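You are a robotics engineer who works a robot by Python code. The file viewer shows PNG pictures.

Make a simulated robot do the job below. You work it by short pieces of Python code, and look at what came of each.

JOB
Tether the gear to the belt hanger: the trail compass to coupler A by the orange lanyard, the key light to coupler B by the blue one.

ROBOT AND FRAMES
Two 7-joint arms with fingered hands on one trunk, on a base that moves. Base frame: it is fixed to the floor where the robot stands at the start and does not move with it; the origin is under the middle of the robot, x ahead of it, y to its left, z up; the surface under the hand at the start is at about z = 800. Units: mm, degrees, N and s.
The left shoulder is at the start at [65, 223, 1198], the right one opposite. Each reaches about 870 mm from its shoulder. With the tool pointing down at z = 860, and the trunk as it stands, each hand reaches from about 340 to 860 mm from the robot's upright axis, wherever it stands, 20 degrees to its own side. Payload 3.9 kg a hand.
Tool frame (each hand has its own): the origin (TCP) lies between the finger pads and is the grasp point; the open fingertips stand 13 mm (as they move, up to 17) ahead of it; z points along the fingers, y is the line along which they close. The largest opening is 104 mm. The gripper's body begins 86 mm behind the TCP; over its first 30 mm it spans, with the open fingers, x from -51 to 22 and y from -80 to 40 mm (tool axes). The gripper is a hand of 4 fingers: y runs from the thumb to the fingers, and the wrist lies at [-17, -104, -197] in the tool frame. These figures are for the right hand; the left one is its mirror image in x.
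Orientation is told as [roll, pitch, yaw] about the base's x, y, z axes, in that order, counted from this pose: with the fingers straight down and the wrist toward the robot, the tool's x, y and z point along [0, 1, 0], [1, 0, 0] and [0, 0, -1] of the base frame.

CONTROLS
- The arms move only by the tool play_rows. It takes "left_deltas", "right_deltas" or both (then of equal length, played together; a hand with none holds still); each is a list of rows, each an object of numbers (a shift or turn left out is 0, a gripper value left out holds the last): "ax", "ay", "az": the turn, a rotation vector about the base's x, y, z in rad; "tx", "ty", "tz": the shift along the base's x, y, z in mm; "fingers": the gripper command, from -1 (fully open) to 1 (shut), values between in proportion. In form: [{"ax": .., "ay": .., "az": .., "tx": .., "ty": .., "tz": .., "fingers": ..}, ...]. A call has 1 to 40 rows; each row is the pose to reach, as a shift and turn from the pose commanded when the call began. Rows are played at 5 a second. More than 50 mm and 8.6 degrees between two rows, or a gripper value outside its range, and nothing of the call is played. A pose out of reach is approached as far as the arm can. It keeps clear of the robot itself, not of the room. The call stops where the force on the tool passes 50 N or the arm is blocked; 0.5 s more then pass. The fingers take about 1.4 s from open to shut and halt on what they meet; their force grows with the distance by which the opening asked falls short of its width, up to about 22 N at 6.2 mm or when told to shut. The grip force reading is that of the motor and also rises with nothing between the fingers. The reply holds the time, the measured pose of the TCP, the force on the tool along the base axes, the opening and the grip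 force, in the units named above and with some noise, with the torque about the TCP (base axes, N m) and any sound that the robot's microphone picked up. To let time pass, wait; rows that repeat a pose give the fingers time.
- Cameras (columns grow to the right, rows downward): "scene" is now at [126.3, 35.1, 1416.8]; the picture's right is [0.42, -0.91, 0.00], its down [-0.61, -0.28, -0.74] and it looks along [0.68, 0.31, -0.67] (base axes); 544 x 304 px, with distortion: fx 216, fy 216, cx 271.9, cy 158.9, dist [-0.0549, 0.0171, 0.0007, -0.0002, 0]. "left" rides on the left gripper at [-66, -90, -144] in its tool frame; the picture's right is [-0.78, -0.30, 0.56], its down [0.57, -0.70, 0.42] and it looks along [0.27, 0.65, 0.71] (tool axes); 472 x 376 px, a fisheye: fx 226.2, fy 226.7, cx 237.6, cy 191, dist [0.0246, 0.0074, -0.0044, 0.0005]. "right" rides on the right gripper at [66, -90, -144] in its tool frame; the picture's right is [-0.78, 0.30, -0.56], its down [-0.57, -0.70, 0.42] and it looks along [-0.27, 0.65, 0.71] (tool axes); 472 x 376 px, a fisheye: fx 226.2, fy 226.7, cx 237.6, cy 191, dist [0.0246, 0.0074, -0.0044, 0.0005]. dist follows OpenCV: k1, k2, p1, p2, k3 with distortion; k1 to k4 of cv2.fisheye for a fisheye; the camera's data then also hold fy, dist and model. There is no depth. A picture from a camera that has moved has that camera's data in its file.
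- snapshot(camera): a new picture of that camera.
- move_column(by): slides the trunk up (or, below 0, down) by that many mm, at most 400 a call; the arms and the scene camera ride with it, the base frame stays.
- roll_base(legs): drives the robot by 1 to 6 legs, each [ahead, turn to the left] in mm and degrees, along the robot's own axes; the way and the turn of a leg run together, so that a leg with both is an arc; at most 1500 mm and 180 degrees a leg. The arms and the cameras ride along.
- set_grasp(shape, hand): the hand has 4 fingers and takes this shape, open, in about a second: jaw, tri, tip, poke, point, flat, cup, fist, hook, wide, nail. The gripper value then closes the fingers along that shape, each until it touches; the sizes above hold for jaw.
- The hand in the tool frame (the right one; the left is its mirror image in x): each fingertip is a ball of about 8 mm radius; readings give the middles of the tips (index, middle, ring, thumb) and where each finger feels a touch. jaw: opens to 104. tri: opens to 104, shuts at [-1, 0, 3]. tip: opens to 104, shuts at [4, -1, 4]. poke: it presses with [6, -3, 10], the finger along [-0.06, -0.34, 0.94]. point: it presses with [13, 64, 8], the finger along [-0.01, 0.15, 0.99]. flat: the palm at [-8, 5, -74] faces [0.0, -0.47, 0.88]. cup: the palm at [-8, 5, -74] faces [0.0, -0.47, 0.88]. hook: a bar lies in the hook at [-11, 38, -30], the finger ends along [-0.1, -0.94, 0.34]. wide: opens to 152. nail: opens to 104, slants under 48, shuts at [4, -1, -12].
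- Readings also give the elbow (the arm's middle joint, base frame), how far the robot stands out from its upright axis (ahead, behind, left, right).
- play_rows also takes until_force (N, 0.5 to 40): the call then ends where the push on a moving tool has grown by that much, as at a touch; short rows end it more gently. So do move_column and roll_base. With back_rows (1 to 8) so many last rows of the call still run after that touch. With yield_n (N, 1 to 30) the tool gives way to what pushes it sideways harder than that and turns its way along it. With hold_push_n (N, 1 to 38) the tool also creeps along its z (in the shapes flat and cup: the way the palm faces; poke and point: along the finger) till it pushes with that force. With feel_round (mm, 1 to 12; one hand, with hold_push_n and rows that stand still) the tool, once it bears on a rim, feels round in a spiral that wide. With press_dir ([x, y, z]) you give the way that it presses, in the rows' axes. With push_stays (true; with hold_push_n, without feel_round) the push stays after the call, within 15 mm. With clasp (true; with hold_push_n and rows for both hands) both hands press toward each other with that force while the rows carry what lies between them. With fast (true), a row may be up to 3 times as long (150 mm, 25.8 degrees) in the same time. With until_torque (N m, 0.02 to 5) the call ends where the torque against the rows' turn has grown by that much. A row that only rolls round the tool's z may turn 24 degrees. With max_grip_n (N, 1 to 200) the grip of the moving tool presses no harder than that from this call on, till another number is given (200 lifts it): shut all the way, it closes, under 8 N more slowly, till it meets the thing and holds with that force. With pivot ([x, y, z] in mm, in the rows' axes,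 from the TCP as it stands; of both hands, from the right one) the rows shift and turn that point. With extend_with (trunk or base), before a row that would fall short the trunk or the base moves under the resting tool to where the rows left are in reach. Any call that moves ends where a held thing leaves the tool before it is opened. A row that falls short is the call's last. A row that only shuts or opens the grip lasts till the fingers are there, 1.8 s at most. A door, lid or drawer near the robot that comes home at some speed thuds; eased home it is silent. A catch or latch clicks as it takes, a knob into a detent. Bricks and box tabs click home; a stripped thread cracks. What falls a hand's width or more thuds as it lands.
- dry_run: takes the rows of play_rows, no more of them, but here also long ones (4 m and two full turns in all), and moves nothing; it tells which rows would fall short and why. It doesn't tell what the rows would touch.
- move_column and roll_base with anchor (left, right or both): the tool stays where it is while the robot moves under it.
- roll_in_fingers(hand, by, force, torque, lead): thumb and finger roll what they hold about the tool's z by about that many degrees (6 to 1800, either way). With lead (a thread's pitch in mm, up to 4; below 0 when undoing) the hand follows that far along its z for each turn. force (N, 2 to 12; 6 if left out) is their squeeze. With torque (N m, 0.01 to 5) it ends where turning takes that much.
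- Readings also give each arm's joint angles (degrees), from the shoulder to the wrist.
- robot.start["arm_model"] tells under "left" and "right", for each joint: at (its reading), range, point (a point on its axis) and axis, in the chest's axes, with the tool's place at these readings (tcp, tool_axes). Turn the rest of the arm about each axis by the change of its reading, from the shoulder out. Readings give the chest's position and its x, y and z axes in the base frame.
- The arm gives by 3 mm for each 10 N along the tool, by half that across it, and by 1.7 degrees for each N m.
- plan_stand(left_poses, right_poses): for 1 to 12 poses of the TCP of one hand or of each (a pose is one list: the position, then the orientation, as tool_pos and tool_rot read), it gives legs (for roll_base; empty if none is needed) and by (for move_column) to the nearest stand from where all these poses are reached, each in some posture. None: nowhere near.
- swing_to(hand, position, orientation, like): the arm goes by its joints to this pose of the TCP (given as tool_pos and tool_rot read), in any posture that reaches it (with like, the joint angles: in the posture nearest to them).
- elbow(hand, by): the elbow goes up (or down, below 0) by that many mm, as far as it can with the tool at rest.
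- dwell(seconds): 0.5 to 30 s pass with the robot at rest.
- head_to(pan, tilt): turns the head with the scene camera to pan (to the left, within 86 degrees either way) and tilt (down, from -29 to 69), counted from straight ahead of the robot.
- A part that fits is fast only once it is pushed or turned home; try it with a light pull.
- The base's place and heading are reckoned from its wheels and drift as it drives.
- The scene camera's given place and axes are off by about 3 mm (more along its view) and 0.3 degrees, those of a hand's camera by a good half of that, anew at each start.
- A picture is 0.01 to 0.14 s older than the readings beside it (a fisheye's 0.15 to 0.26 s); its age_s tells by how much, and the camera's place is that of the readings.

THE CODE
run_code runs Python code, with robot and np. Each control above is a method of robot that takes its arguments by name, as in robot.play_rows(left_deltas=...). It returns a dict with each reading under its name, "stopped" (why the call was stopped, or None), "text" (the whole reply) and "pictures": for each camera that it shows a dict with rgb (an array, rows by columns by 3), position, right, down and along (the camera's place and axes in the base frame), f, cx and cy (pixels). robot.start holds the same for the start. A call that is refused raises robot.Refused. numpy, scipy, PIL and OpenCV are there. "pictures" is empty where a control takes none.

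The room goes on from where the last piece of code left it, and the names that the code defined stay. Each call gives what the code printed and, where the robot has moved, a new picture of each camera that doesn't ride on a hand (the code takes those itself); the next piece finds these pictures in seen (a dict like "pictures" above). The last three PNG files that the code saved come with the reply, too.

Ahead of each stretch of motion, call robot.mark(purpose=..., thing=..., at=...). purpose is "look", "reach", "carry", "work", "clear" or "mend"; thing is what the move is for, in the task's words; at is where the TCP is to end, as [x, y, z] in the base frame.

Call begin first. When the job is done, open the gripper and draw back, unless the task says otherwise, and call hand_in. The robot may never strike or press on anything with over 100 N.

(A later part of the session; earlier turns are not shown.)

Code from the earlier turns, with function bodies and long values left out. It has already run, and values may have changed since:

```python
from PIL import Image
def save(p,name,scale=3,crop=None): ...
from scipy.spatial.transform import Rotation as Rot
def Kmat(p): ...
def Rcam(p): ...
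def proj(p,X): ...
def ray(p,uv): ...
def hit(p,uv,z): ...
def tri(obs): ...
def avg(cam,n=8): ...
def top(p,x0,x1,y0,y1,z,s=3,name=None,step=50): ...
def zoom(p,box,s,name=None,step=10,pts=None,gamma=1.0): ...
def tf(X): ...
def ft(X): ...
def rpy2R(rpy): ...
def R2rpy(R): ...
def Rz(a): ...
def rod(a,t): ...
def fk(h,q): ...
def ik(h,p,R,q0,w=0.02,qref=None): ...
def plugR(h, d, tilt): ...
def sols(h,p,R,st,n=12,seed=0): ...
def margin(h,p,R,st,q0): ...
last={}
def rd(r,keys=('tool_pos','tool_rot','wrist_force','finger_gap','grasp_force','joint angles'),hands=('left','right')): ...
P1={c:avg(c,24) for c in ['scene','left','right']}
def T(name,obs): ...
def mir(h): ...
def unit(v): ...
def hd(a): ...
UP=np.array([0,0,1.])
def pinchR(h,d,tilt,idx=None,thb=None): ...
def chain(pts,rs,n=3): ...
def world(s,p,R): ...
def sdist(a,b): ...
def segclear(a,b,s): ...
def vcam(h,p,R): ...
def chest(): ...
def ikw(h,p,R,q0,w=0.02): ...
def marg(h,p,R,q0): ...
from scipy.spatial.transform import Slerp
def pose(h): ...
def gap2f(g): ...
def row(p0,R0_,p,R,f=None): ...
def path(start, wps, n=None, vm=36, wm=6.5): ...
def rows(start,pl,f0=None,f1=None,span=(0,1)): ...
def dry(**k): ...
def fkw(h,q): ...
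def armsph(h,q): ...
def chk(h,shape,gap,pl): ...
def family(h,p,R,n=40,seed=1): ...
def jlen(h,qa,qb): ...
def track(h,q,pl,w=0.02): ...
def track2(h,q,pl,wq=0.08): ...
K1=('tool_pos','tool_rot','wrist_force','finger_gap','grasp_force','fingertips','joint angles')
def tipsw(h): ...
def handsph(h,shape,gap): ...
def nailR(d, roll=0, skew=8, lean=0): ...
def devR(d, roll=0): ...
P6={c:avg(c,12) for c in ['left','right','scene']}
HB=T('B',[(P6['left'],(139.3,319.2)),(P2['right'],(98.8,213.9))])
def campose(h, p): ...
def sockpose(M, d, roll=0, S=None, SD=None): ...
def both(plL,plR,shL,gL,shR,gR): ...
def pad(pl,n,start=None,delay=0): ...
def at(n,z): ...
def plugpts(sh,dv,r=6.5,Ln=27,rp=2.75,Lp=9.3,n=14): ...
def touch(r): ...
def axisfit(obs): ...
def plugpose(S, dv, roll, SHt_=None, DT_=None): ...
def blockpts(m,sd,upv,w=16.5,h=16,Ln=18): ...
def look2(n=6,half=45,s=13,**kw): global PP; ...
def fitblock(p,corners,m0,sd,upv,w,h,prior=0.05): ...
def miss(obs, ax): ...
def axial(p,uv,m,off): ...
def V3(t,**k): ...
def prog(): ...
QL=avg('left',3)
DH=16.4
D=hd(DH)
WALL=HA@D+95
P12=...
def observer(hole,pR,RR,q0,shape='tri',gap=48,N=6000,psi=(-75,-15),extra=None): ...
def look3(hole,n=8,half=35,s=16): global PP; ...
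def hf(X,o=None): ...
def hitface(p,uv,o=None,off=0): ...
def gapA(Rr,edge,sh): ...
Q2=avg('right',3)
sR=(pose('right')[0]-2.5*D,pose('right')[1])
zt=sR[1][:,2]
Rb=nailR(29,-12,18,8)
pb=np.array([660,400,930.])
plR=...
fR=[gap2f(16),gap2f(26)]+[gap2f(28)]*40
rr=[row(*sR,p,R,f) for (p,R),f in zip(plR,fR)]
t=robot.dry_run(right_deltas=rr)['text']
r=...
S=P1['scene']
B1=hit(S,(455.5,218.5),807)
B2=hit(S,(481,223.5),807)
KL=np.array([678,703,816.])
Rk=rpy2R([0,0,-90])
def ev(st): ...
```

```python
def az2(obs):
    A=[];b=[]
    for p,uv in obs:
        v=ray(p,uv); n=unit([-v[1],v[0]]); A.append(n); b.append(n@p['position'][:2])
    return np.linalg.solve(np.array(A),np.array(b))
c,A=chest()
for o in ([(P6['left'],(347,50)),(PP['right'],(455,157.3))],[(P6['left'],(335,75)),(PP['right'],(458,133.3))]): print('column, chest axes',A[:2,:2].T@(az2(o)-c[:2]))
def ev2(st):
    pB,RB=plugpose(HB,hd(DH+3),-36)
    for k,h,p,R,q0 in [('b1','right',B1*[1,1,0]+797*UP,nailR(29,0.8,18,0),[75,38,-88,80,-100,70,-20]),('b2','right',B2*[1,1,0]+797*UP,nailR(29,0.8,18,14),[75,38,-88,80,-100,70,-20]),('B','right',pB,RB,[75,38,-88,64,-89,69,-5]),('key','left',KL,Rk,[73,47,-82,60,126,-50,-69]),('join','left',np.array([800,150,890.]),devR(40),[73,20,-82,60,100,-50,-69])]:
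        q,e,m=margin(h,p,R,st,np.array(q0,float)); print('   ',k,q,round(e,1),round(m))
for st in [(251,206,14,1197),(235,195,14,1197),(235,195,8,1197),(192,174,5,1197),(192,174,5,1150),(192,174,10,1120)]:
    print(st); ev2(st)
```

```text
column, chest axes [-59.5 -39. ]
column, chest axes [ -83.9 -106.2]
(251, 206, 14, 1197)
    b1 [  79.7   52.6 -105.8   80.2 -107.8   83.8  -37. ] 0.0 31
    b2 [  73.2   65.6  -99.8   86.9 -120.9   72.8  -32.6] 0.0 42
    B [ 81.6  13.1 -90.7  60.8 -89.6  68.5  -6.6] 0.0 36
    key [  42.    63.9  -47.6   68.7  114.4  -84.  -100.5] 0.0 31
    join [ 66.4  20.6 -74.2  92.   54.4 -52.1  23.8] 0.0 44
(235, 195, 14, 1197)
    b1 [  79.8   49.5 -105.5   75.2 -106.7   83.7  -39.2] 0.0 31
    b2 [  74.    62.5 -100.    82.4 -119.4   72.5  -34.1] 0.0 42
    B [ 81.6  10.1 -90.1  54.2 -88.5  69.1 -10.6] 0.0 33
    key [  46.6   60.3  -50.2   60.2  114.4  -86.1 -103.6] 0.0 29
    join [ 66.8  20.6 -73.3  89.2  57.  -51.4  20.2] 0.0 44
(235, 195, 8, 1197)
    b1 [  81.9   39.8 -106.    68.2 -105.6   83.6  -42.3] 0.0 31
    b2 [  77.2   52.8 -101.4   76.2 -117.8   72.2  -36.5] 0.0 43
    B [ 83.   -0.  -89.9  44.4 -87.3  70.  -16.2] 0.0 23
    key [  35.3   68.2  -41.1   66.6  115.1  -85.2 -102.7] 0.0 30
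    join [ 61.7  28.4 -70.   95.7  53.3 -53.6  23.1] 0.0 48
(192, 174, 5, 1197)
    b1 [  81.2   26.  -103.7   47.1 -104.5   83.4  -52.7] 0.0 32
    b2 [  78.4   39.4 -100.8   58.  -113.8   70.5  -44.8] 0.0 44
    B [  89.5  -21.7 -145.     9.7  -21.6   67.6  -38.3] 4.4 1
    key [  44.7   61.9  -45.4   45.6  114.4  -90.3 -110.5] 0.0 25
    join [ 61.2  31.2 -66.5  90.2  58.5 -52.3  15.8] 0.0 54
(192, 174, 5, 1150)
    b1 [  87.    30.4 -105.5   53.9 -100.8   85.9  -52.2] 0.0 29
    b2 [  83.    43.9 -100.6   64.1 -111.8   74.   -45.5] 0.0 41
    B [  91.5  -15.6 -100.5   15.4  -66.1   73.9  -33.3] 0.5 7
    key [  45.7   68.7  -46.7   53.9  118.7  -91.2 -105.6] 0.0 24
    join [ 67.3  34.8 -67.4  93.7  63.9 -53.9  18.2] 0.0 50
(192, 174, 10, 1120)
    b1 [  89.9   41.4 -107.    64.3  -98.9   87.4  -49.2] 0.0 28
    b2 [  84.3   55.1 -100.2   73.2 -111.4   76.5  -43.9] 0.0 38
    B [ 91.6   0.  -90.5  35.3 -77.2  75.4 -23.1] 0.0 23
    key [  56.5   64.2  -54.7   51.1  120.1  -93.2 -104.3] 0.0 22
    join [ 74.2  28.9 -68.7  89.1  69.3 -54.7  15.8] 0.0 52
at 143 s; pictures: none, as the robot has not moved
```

```python
qnow=np.array(last['right_joint angles']); SLs=np.r_[world(handsph('left','tri',48),*pose('left')),armsph('left',last['left_joint angles'])]
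hs=handsph('right','nail',28); res=[]
for pr_,dr,rl_ in [((640,480,900),45,-30),((610,450,915),55,-25),((590,400,930),55,-25)]:
    Rr_=nailR(dr,rl_,18,14); pr_=np.array(pr_,float)
    pl=path(sR,[(sR[0]-22*zt-10*D,sR[1]),(pr_,Rr_)],vm=30); tr=track2('right',qnow,pl,0.04); qa=tr[-1,:7]; print('retreat',pr_,tr[:,7].max().round(1),qa)
    for pt in [(620,330,950),(660,400,930),(600,380,950),(680,330,930),(640,430,930)]:
        for qs in ([80,45,-100,95,-110,80,-35],[70,40,-85,95,-130,90,-45],[55,35,-70,100,-150,100,-50]):
            qb,e=ikw('right',np.array(pt,float),Rb,qs)
            if e>2: continue
            l,a,pj=jlen('right',qa,qb); ws=[world(hs,*x) for x in pj]
            wall=min(WALL-(w[:,:3]@D+w[:,3]).max() for w in ws); low=min((w[:,2]-w[:,3]).min() for w in ws); gl=min(sdist(w,SLs) for w in ws)
            res.append((l,a,wall,low,gl,pr_,dr,rl_,pt,qb))
for x in sorted([x for x in res if x[2]>50 and x[3]>860 and x[4]>50],key=lambda x:x[0])[:12]: print(np.round(x[:5]),*x[5:])
```

```text
retreat [640. 480. 900.] 17.7 [  21.3  -23.    -8.5   96.4  -26.  -115.   119.1]
retreat [610. 450. 915.] 26.3 [  11.2  -23.   -18.2  106.3  -33.6 -115.   107.6]
retreat [590. 400. 930.] 35.1 [  -0.9  -23.   -25.2  119.2  -39.3 -115.   102.7]
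[1177.  356.  121.  907.   59.] [590. 400. 930.] 55 -25 (620, 330, 950) [ 62.8  61.5 -62.5 112.  -99.1 112.    4.6]
[1201.  356.  126.  907.   50.] [590. 400. 930.] 55 -25 (620, 330, 950) [ 69.9  63.8 -71.  112.1 -95.  106.9   5.3]
at 143 s; pictures: none, as the robot has not moved
```

```python
def ev3(st,verbose=False):
    pB,RB=plugpose(HB,hd(DH+3),-36); o=[]
    for k,h,p,R,q0 in [('b1','right',B1*[1,1,0]+797*UP,nailR(29,0.8,18,0),[60,50,-85,100,55,-96,155]),('b1l','right',B1*[1,1,0]+797*UP,nailR(29,0.8,18,14),[50,50,-70,100,40,-96,145]),('b2','right',B2*[1,1,0]+797*UP,nailR(29,0.8,18,14),[50,50,-70,100,40,-96,145]),('B','right',pB,RB,[35,0,-25,80,15,-103,160]),('Bpre','right',pB-50*D+15*UP,RB,[35,0,-25,80,15,-103,160]),('key','left',KL,Rk,[73,47,-82,60,126,-50,-69])]:
        q,e,m=margin(h,p,R,st,np.array(q0,float)); o.append((k,round(e),round(m)))
        if verbose: print(k,q)
    print(st,o)
for st in [(235,195,25,1197),(251,226,25,1197),(281,254,22,1197),(281,254,30,1197),(281,254,22,1270),(260,300,20,1197),(260,300,20,1260),(251,226,20,1260),(251,226,28,1230)]: ev3(st)
```

```text
(235, 195, 25, 1197) [('b1', 0, 13), ('b1l', 0, 9), ('b2', 0, 15), ('B', 0, 8), ('Bpre', 0, 2), ('key', 0, 25)]
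(251, 226, 25, 1197) [('b1', 0, 14), ('b1l', 0, 11), ('b2', 0, 17), ('B', 0, 5), ('Bpre', 0, 0), ('key', 0, 30)]
(281, 254, 22, 1197) [('b1', 0, 14), ('b1l', 0, 11), ('b2', 0, 19), ('B', 0, 3), ('Bpre', 5, 0), ('key', 0, 35)]
(281, 254, 30, 1197) [('b1', 0, 15), ('b1l', 0, 12), ('b2', 0, 20), ('B', 0, 1), ('Bpre', 9, 0), ('key', 0, 33)]
(281, 254, 22, 1270) [('b1', 0, 14), ('b1l', 0, 27), ('b2', 0, 28), ('B', 0, 13), ('Bpre', 0, 10), ('key', 0, 37)]
(260, 300, 20, 1197) [('b1', 0, 21), ('b1l', 0, 16), ('b2', 0, 23), ('B', 0, 2), ('Bpre', 3, 0), ('key', 0, 38)]
(260, 300, 20, 1260) [('b1', 0, 18), ('b1l', 0, 24), ('b2', 0, 31), ('B', 0, 12), ('Bpre', 0, 8), ('key', 0, 40)]
(251, 226, 20, 1260) [('b1', 0, 16), ('b1l', 0, 19), ('b2', 0, 25), ('B', 0, 10), ('Bpre', 0, 10), ('key', 0, 33)]
(251, 226, 28, 1230) [('b1', 0, 17), ('b1l', 0, 16), ('b2', 0, 23), ('B', 0, 9), ('Bpre', 0, 4), ('key', 0, 30)]
at 143 s; pictures: none, as the robot has not moved
```

```python
for st in [(281,254,22,1310),(281,254,22,1350),(275,226,22,1300),(275,226,22,1340),(260,215,22,1290),(275,226,28,1320),(290,240,20,1330)]: ev3(st)
ev3((275,226,22,1310),True)
```

```text
(281, 254, 22, 1310) [('b1', 0, 15), ('b1l', 0, 27), ('b2', 0, 34), ('B', 0, 13), ('Bpre', 0, 13), ('key', 0, 37)]
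(281, 254, 22, 1350) [('b1', 0, 21), ('b1l', 0, 34), ('b2', 0, 40), ('B', 0, 13), ('Bpre', 0, 13), ('key', 0, 37)]
(275, 226, 22, 1300) [('b1', 0, 13), ('b1l', 0, 28), ('b2', 0, 30), ('B', 0, 10), ('Bpre', 0, 10), ('key', 0, 34)]
(275, 226, 22, 1340) [('b1', 0, 18), ('b1l', 0, 33), ('b2', 0, 36), ('B', 0, 10), ('Bpre', 0, 10), ('key', 0, 30)]
(260, 215, 22, 1290) [('b1', 0, 13), ('b1l', 0, 28), ('b2', 0, 28), ('B', 0, 10), ('Bpre', 0, 9), ('key', 0, 31)]
(275, 226, 28, 1320) [('b1', 0, 15), ('b1l', 0, 31), ('b2', 0, 34), ('B', 0, 12), ('Bpre', 0, 11), ('key', 3, 19)]
(290, 240, 20, 1330) [('b1', 0, 16), ('b1l', 0, 31), ('b2', 0, 35), ('B', 0, 11), ('Bpre', 0, 11), ('key', 0, 37)]
b1 [  12.1   39.4  -41.7   88.9   12.9 -101.3  137.2]
b1l [ -4.5  15.1 -15.2  90.6 -22.1 -87.1 122.4]
b2 [ -1.5  29.8 -18.3  87.7  -7.4 -83.6 126. ]
B [ 18.7  -9.6 -37.3  74.9   4.5 -92.5 161.7]
Bpre [  8.7 -10.8 -40.8  85.8  -2.1 -97.2 161.8]
key [  45.5   40.6  -51.9   47.8  103.9  -80.9 -110.7]
(275, 226, 22, 1310) [('b1', 0, 14), ('b1l', 0, 28), ('b2', 0, 31), ('B', 0, 10), ('Bpre', 0, 10), ('key', 0, 34)]
at 143 s; pictures: none, as the robot has not moved
```

```python
best=None
for dyaw,off in [(18,-30*zt-14*D),(25,-32*zt-14*D),(12,-28*zt-12*D)]:
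    Rr_=Rz(dyaw)@sR[1]; pr_=sR[0]+off-6*D
    plR=[sR,sR,(sR[0]-1.5*D,sR[1])]+path((sR[0]-1.5*D,sR[1]),[(sR[0]-17*zt-7*D,Rz(1)@sR[1]),(pr_,Rr_)],vm=14,wm=6)
    rr=[row(*sR,p,R,f) for (p,R),f in zip(plR,fR)]
    t=robot.dry_run(right_deltas=rr)['text'].split('\n')[0]
    print(dyaw,pr_,len(rr),t[:150],[round(margin('right',pr_,Rr_,st,qnow)[2]) for st in [(192,174,42,1197),(192,174,42,1290),(236,214,42,1290),(289,247,22,1290)]])
    chk('right','nail',28,plR)
    if best is None and 'every row' in t: best=(rr,pr_,Rr_)
print([margin('left',*pose('left'),st,np.array(last['left_joint angles']))[1:] for st in [(192,174,42,1290),(236,214,42,1290),(289,247,22,1290)]])
```

```text
18 [678.4 512.5 848.9] 10 every row is in reach [3, 17, 13, 14]
right lowest [813, 813, 813, 816, 822, 828, 832, 835, 836, 836] 
  wall gap [36, 36, 38, 40, 43, 47, 49, 51, 52, 52]
25 [678.3 511.2 850.4] 11 every row is in reach [10, 17, 12, 15]
right lowest [813, 813, 813, 817, 823, 828, 832, 835, 837, 838, 838] 
  wall gap [36, 36, 38, 40, 44, 47, 48, 49, 50, 50, 50]
12 [680.5 514.3 847.3] 9 every row is in reach [3, 17, 13, 15]
right lowest [813, 813, 813, 816, 822, 828, 832, 834, 835] 
  wall gap [36, 36, 38, 39, 43, 47, 50, 52, 53]
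[(np.float64(0.006921126604743602), np.float64(51.48393586596514)), (np.float64(0.01796173835282527), np.float64(58.05595732294353)), (np.float64(0.06823367975504047), np.float64(27.636368292081073))]
at 143 s; pictures: scene
```

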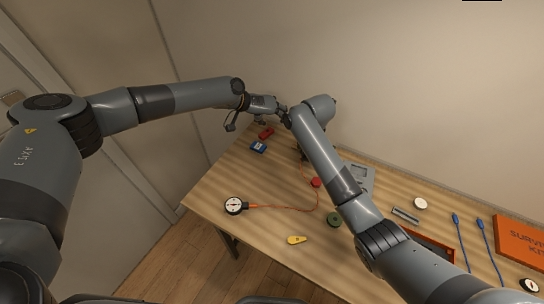

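```python
rr,pr_,Rr_=best
robot.mark(purpose='clear',thing='orange lanyard',at=pr_.round().tolist())
r=robot.play_rows(right_deltas=rr); rd(r,K1,('right',))
robot.mark(purpose='reach',thing='blue lanyard',at=[841,56,797])
r=robot.move_column(by=100,anchor='both'); rd(r,K1); print(r['chest position'])
Q=avg('left',5); zoom(Q,(270,80,400,190),10,'a.png',step=10,gamma=0.6)
sR=pose('right'); Rn=nailR(29,0.8,18,0)
for tgt in ([760,200,900],[790,110,880]):
    pl=path(sR,[(sR[0]+[0,-45,35],sR[1]),(np.array(tgt,float),nailR(33,-8,18,8))],vm=36); chk('right','nail',28,pl); dry(right_deltas=rows(sR,pl))
    print([round(margin('right',*pl[-1],st,np.array([12,39,-41,89,13,-101,137.]))[2]) for st in [(192,174,42,1297),(236,214,42,1297),(289,247,22,1297)]])
```

```text
stopped: None t 147.2
  right {'tool_pos': [678.3, 513.0, 849.5], 'tool_rot': [0.2, 38.8, -77.8], 'wrist_force': [-0.1, 0.4, -0.2], 'finger_gap': 28.0, 'grasp_force': 0.2, 'fingertips': [[8.2, 21.1, -12.3], [-10.9, -2.8, -46.5], [-29.6, -6.8, -54.3], [1.1, -22.7, -12.8]], 'joint angles': [30.4, 7.2, -24.2, 90.1, 21.8, -110.8, 155.8]}
  > right joints allow a turn about the tool's z of: [20.0, -360.0]
stopped: None t 149.4
  left {'tool_pos': [682.6, 672.9, 892.7], 'tool_rot': [20.4, -15.9, -39.7], 'wrist_force': [-0.2, -0.3, 0.1], 'finger_gap': 47.6, 'grasp_force': 0.1, 'fingertips': [[-9.8, 32.2, 4.2], [10.9, 31.3, 3.8], [30.3, -6.8, -54.0], [0.8, -32.7, 2.5]], 'joint angles': [61.2, 35.9, -73.8, 61.7, 126.8, -26.4, -84.7]}
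  right {'tool_pos': [678.0, 513.1, 849.1], 'tool_rot': [0.1, 38.8, -77.9], 'wrist_force': [0.5, -0.6, -0.3], 'finger_gap': 28.0, 'grasp_force': 0.0, 'fingertips': [[8.2, 21.1, -12.3], [-10.9, -2.8, -46.5], [-29.6, -6.8, -54.3], [1.1, -22.7, -12.8]], 'joint angles': [27.1, 7.8, -29.1, 78.4, 21.0, -95.4, 154.6]}
[191.2, 173.3, 1298.9]
right lowest [845, 862, 873, 879, 884, 888, 891, 894, 897, 899, 900, 901] 
  wall gap [55, 60, 68, 75, 80, 83, 84, 84, 81, 78, 74, 72]
every row is in reach
right fingertips at the last pose, as now bent (base frame): [[773.0, 179.0, 909.0], [746.0, 191.0, 945.0], [727.0, 188.0, 952.0], [754.0, 219.0, 917.0]]
[6, 6, 4]
right lowest [845, 863, 872, 873, 874, 875, 876, 877, 878, 879, 880, 880, 881, 881, 881] 
  wall gap [55, 60, 68, 75, 81, 85, 88, 89, 89, 87, 84, 80, 75, 71, 69]
every row is in reach
right fingertips at the last pose, as now bent (base frame): [[803.0, 89.0, 889.0], [776.0, 101.0, 925.0], [757.0, 98.0, 932.0], [784.0, 129.0, 897.0]]
[15, 13, 12]
at 149 s; pictures: scene, a.png
```

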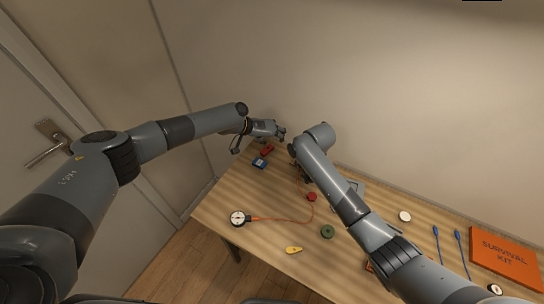

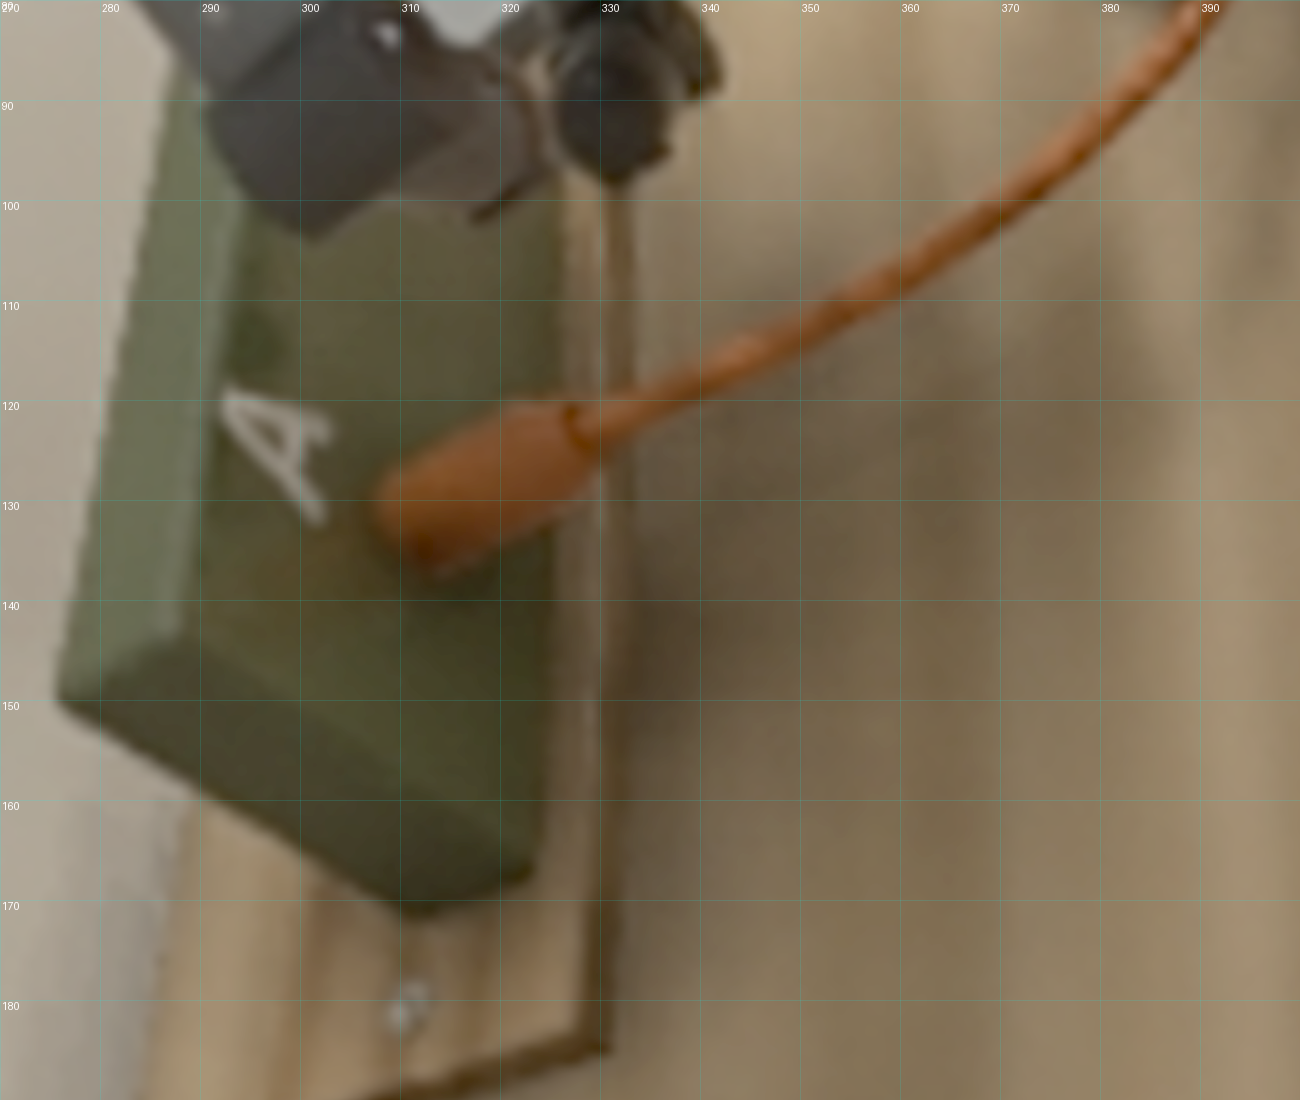

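```python
Rn=nailR(30,0.8,18,14); tgt=np.array([828,52,868.])
pl=path(sR,[(sR[0]+[0,-45,35],sR[1]),(np.array([760,230,890.]),nailR(33,-12,18,14)),(tgt,Rn)],vm=36); chk('right','nail',28,pl)
rr=rows(sR,pl,gap2f(28),gap2f(23),(0.5,0.9)); t=robot.dry_run(right_deltas=rr)['text']; print(t[:200])
if 'every row' in t:
    r=robot.play_rows(right_deltas=rr); rd(r,K1,('right',))
    robot.mark(purpose='reach',thing='key light',at=[678,703,816])
    r=robot.roll_base(legs=[[58,0],[62,-20]],anchor='both'); rd(r,K1); print(r['robot x, y, heading'],r['chest position'])
    P14={c:avg(c,6) for c in ['left','right','scene']}
    zoom(P14['scene'],(0,0,544,304),3,'a.png',step=20,gamma=0.8)
    zoom(P14['left'],(0,0,472,376),3,'b.png',step=20,gamma=0.7)
    zoom(P14['right'],(0,0,472,376),3,'c.png',step=20,gamma=0.7)
```

```text
right lowest [846, 864, 873, 876, 879, 882, 884, 886, 888, 889, 888, 886, 881, 875, 871, 869] 
  wall gap [55, 60, 70, 77, 80, 81, 80, 78, 77, 77, 76, 75, 73, 71, 70, 69]
every row is in reach
right fingertips at the last pose, as now bent (base frame): [[838.0, 31.0, 881.0], [807.0, 47.0, 911.0], [786.0, 46.0, 914.0], [821.0, 72.0, 883.0]]
stopped: None t 152.9
  right {'tool_pos': [827.8, 50.5, 869.3], 'tool_rot': [13.7, 3.3, -77.7], 'wrist_force': [0.1, 0.1, 0.1], 'finger_gap': 25.0, 'grasp_force': 0.1, 'fingertips': [[9.4, 18.9, -12.4], [-10.9, -2.8, -46.5], [-30.1, -7.8, -52.7], [0.9, -20.8, -13.4]], 'joint angles': [-12.8, 45.8, -10.6, 106.9, 9.2, -99.1, 139.7]}
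  > right joints allow a turn about the tool's z of: [40.0, -360.0]
stopped: None t 158.0
  left {'tool_pos': [678.6, 676.8, 892.7], 'tool_rot': [20.5, -16.0, -39.1], 'wrist_force': [0.5, 0.2, -0.6], 'finger_gap': 47.6, 'grasp_force': 0.0, 'fingertips': [[-9.8, 32.2, 4.2], [10.9, 31.3, 3.8], [30.3, -6.8, -54.0], [0.8, -32.7, 2.5]], 'joint angles': [53.5, 83.8, -91.3, 114.5, 123.0, 6.6, -70.2]}
  right {'tool_pos': [828.7, 55.8, 868.0], 'tool_rot': [13.4, 3.3, -77.2], 'wrist_force': [-0.7, 0.0, -0.4], 'finger_gap': 25.0, 'grasp_force': 0.0, 'fingertips': [[9.4, 18.9, -12.4], [-10.9, -2.8, -46.5], [-30.1, -7.8, -52.7], [0.9, -20.8, -13.4]], 'joint angles': [-6.3, 43.6, -27.5, 114.3, 1.6, -100.8, 136.8]}
[286.7, 245.4, 22.6] [286.9, 244.0, 1299.9]
at 158 s; pictures: scene, a.png, b.png, c.png
```

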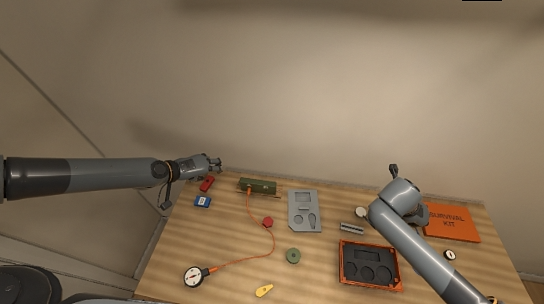

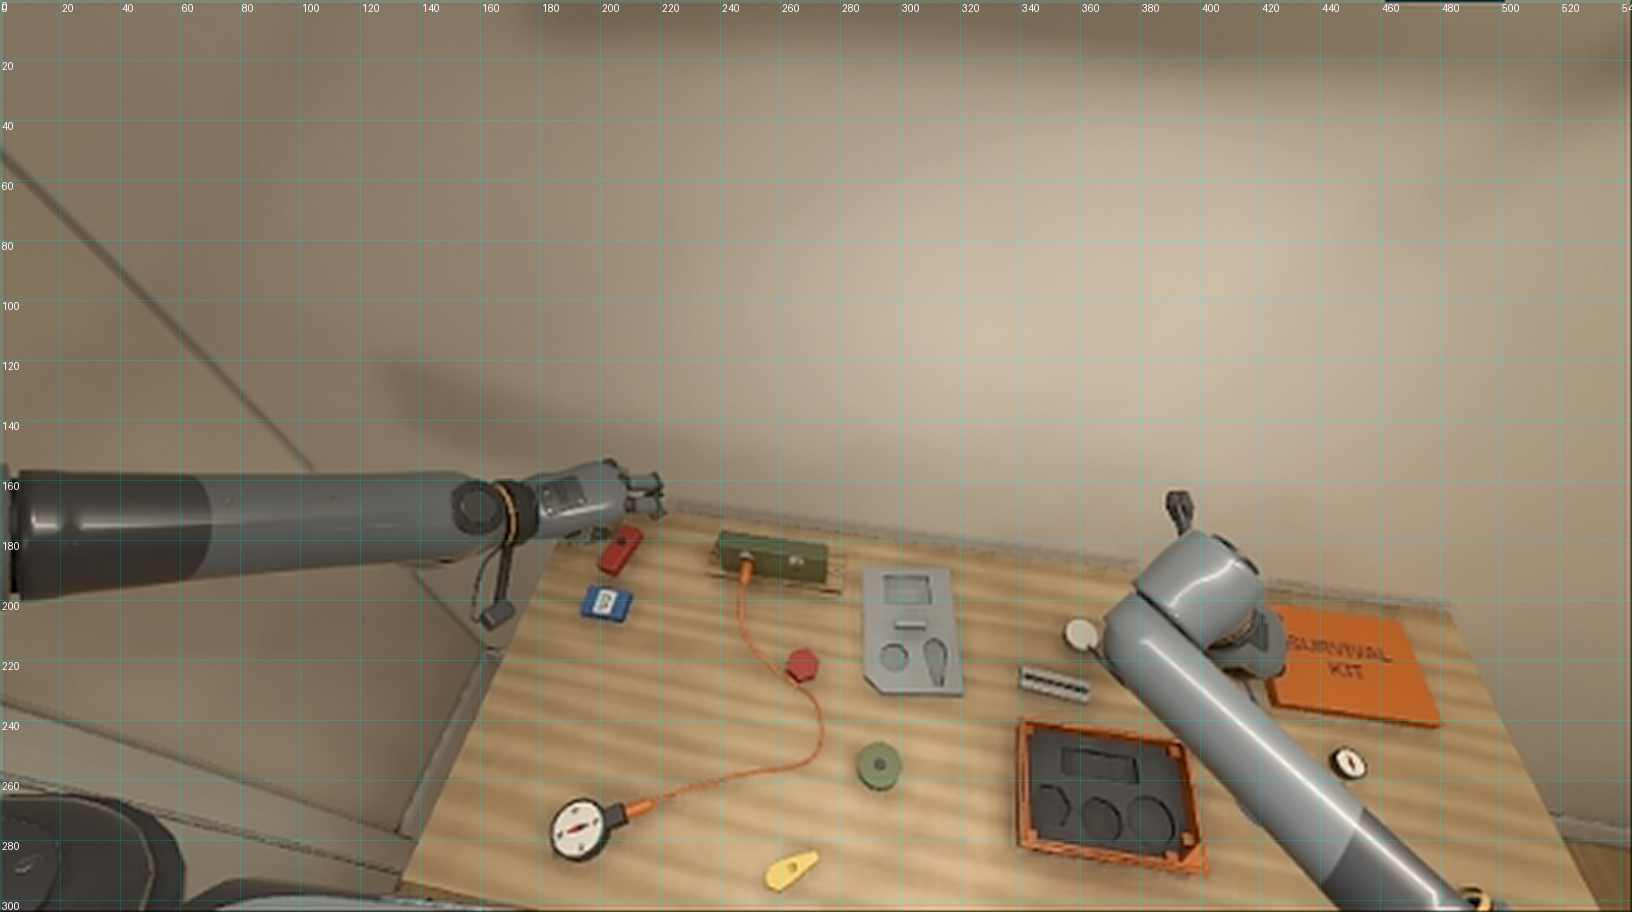

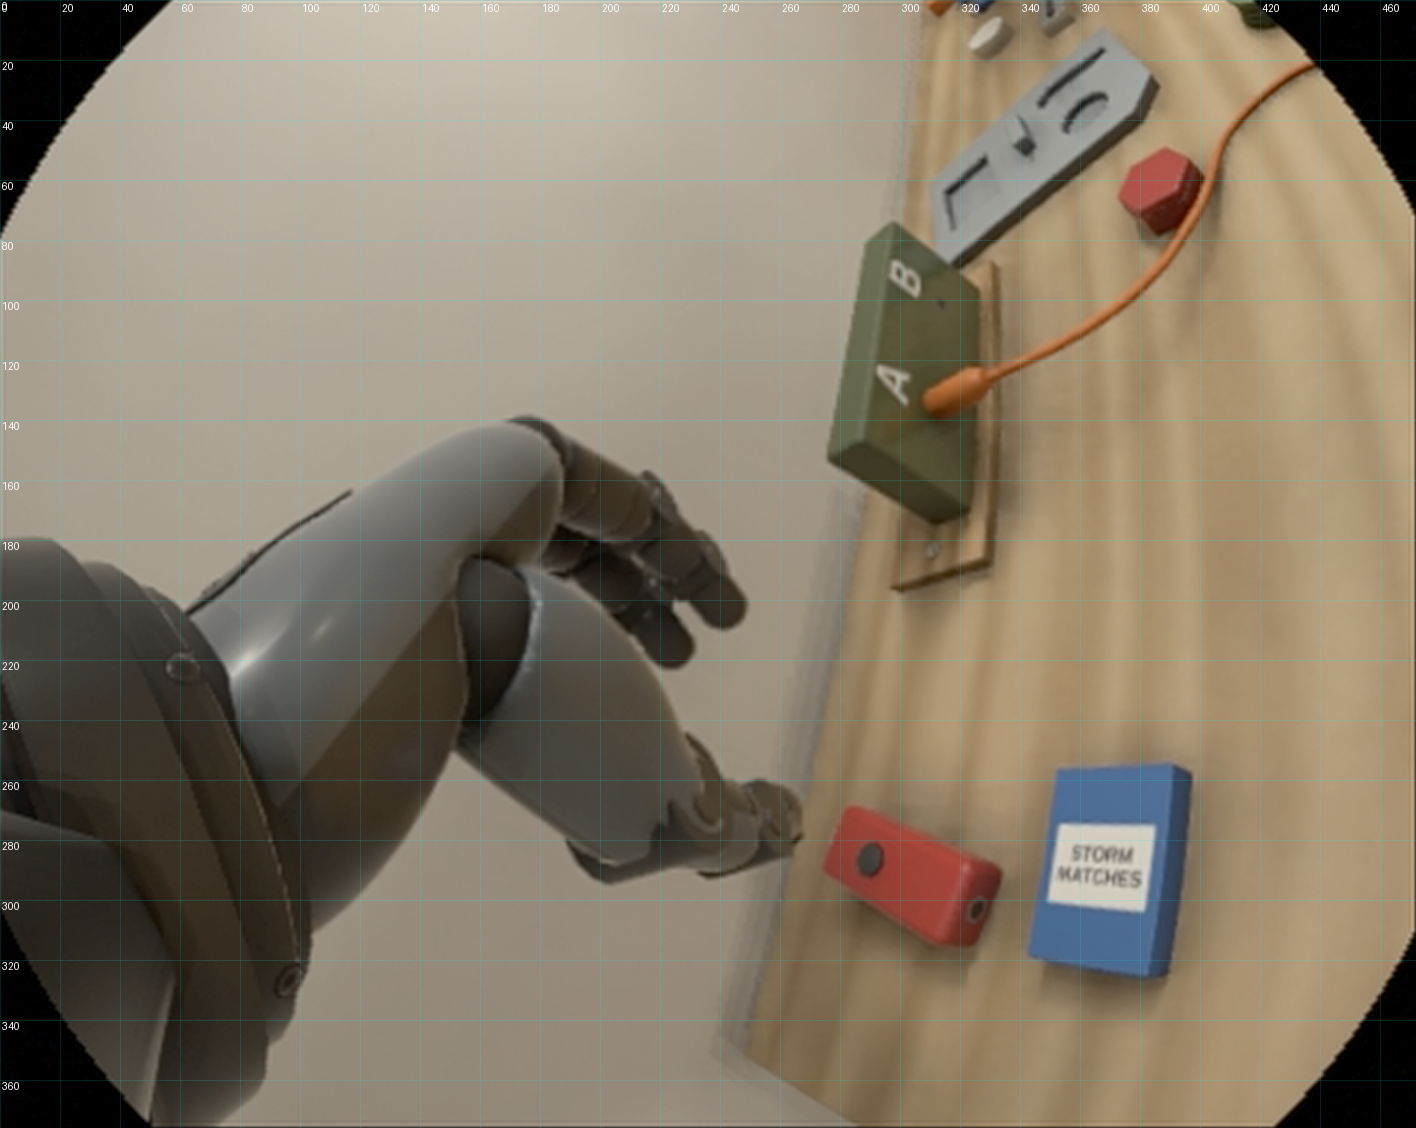

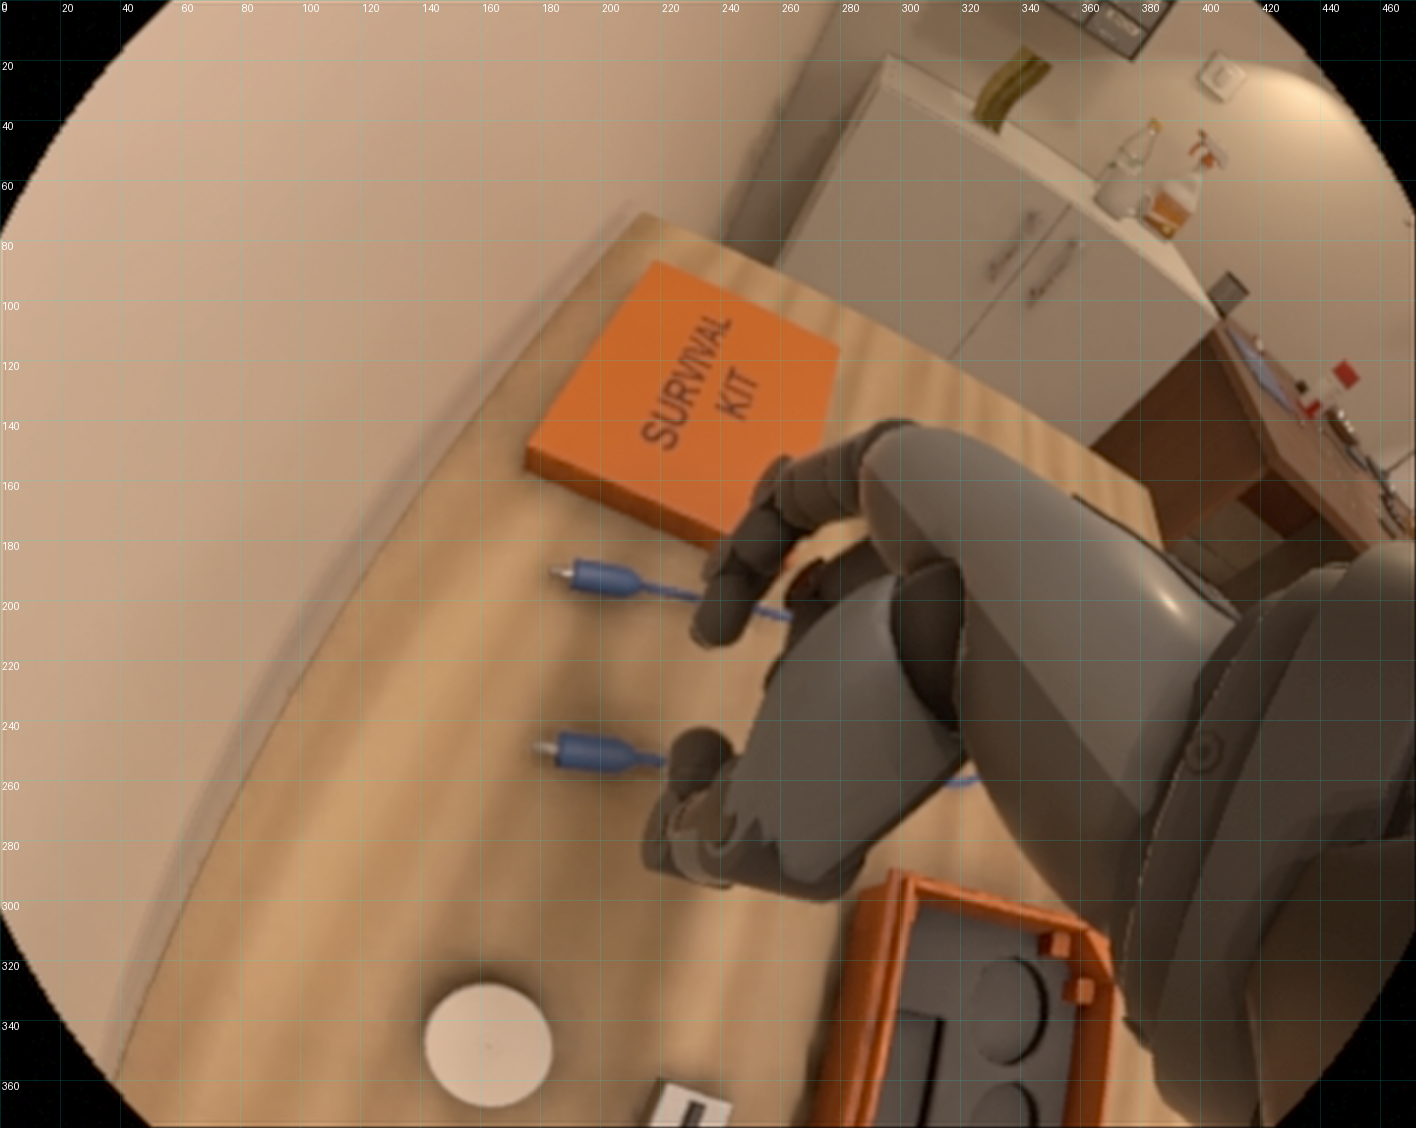

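```python
L,Rr,S=P14['left'],P14['right'],P14['scene']
top(L,620,740,650,760,819,9,'a.png',step=10)
top(Rr,800,920,-40,100,807,8,'b.png',step=10)
a=top(L,600,680,410,490,816,7,None,step=10); b=top(QL,600,680,410,490,816,7,None,step=10); c=top(P1['right'],600,680,410,490,816,7,None,step=10)
im=Image.new('RGB',(1680,560)); [im.paste(x,(560*i,0)) for i,x in enumerate((a,b,c))]; im.save('c.png')
print(hf(hitface(L,(313.7,100.5))),T('btn',[(L,(290,286.3)),(S,(207.2,180.2))]))
```

```text
btn [682.1 709.  819.4] [[0.17, -0.08], [-0.03, -0.04]]
[  0.  -51.2   1.4] [682.1 709.  819.4]
at 158 s; pictures: a.png, b.png, c.png
```

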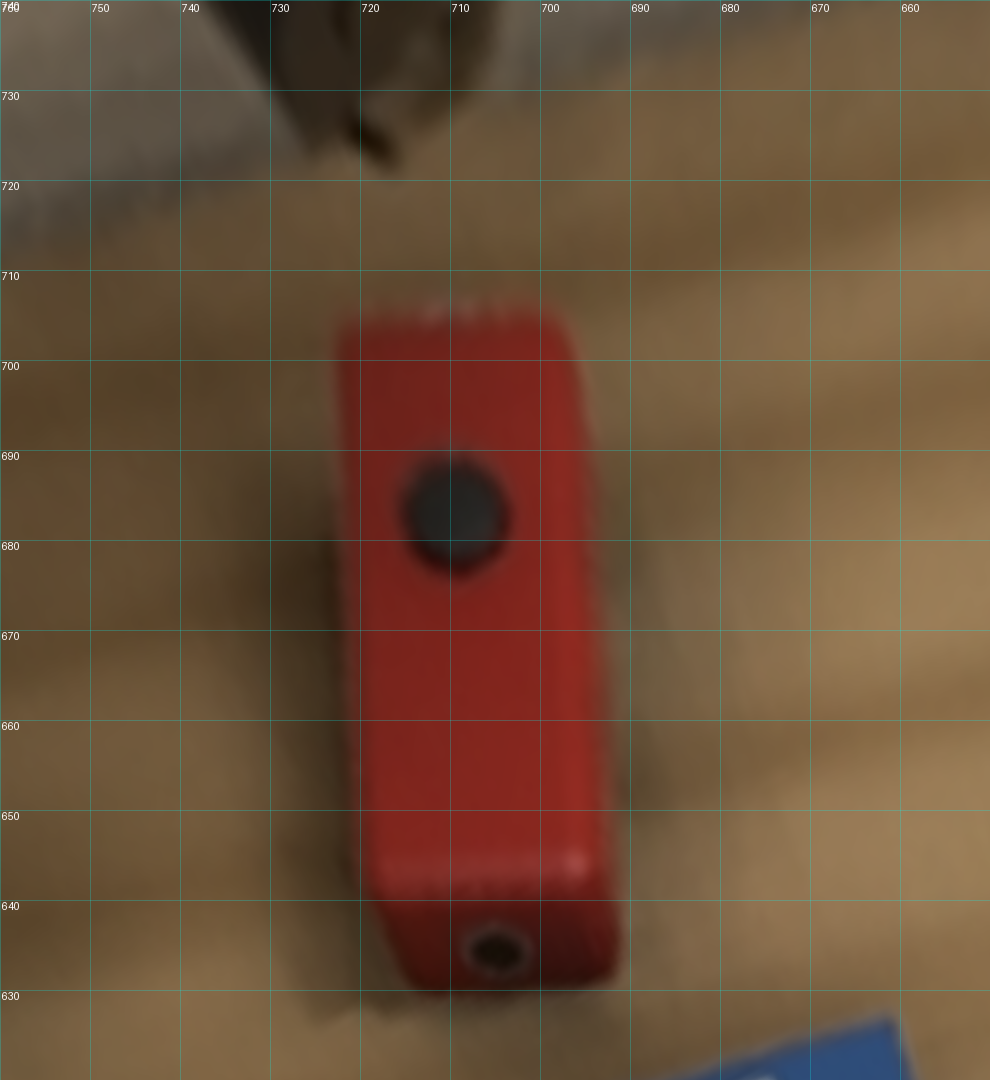

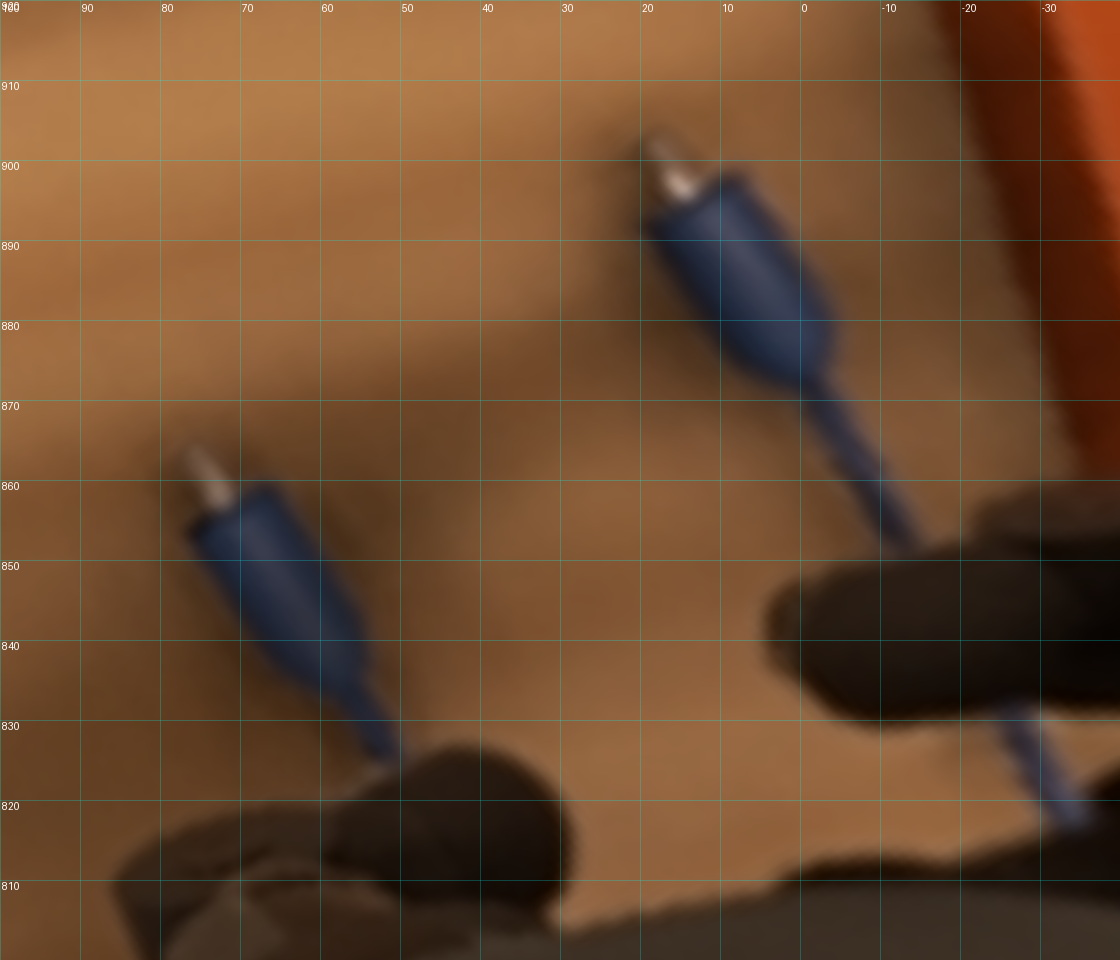

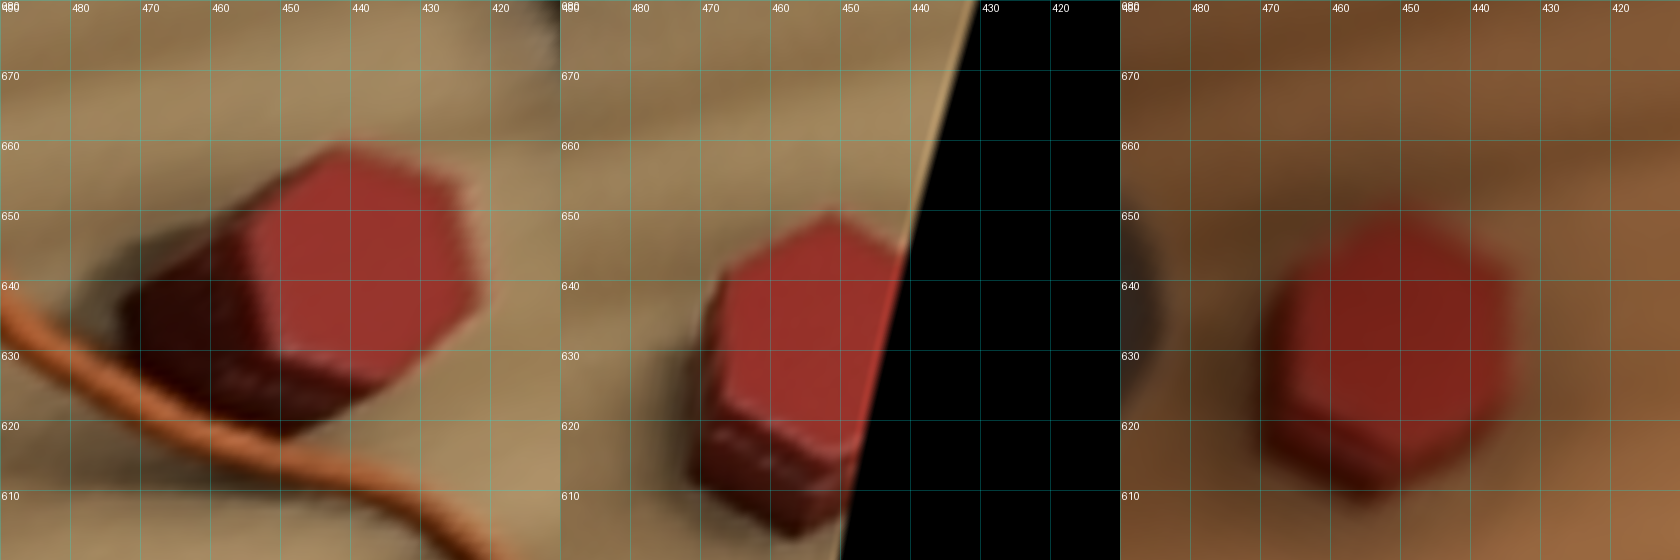

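```python
zoom(PP['left'],(290,20,420,130),10,'a.png',step=10,gamma=0.55)
zoom(P12['left'],(350,50,460,150),10,'b.png',step=10,gamma=0.5)
zoom(Q,(290,0,420,110),10,'c.png',step=10,gamma=0.55)
```

```text
at 158 s; pictures: a.png, b.png, c.png
```

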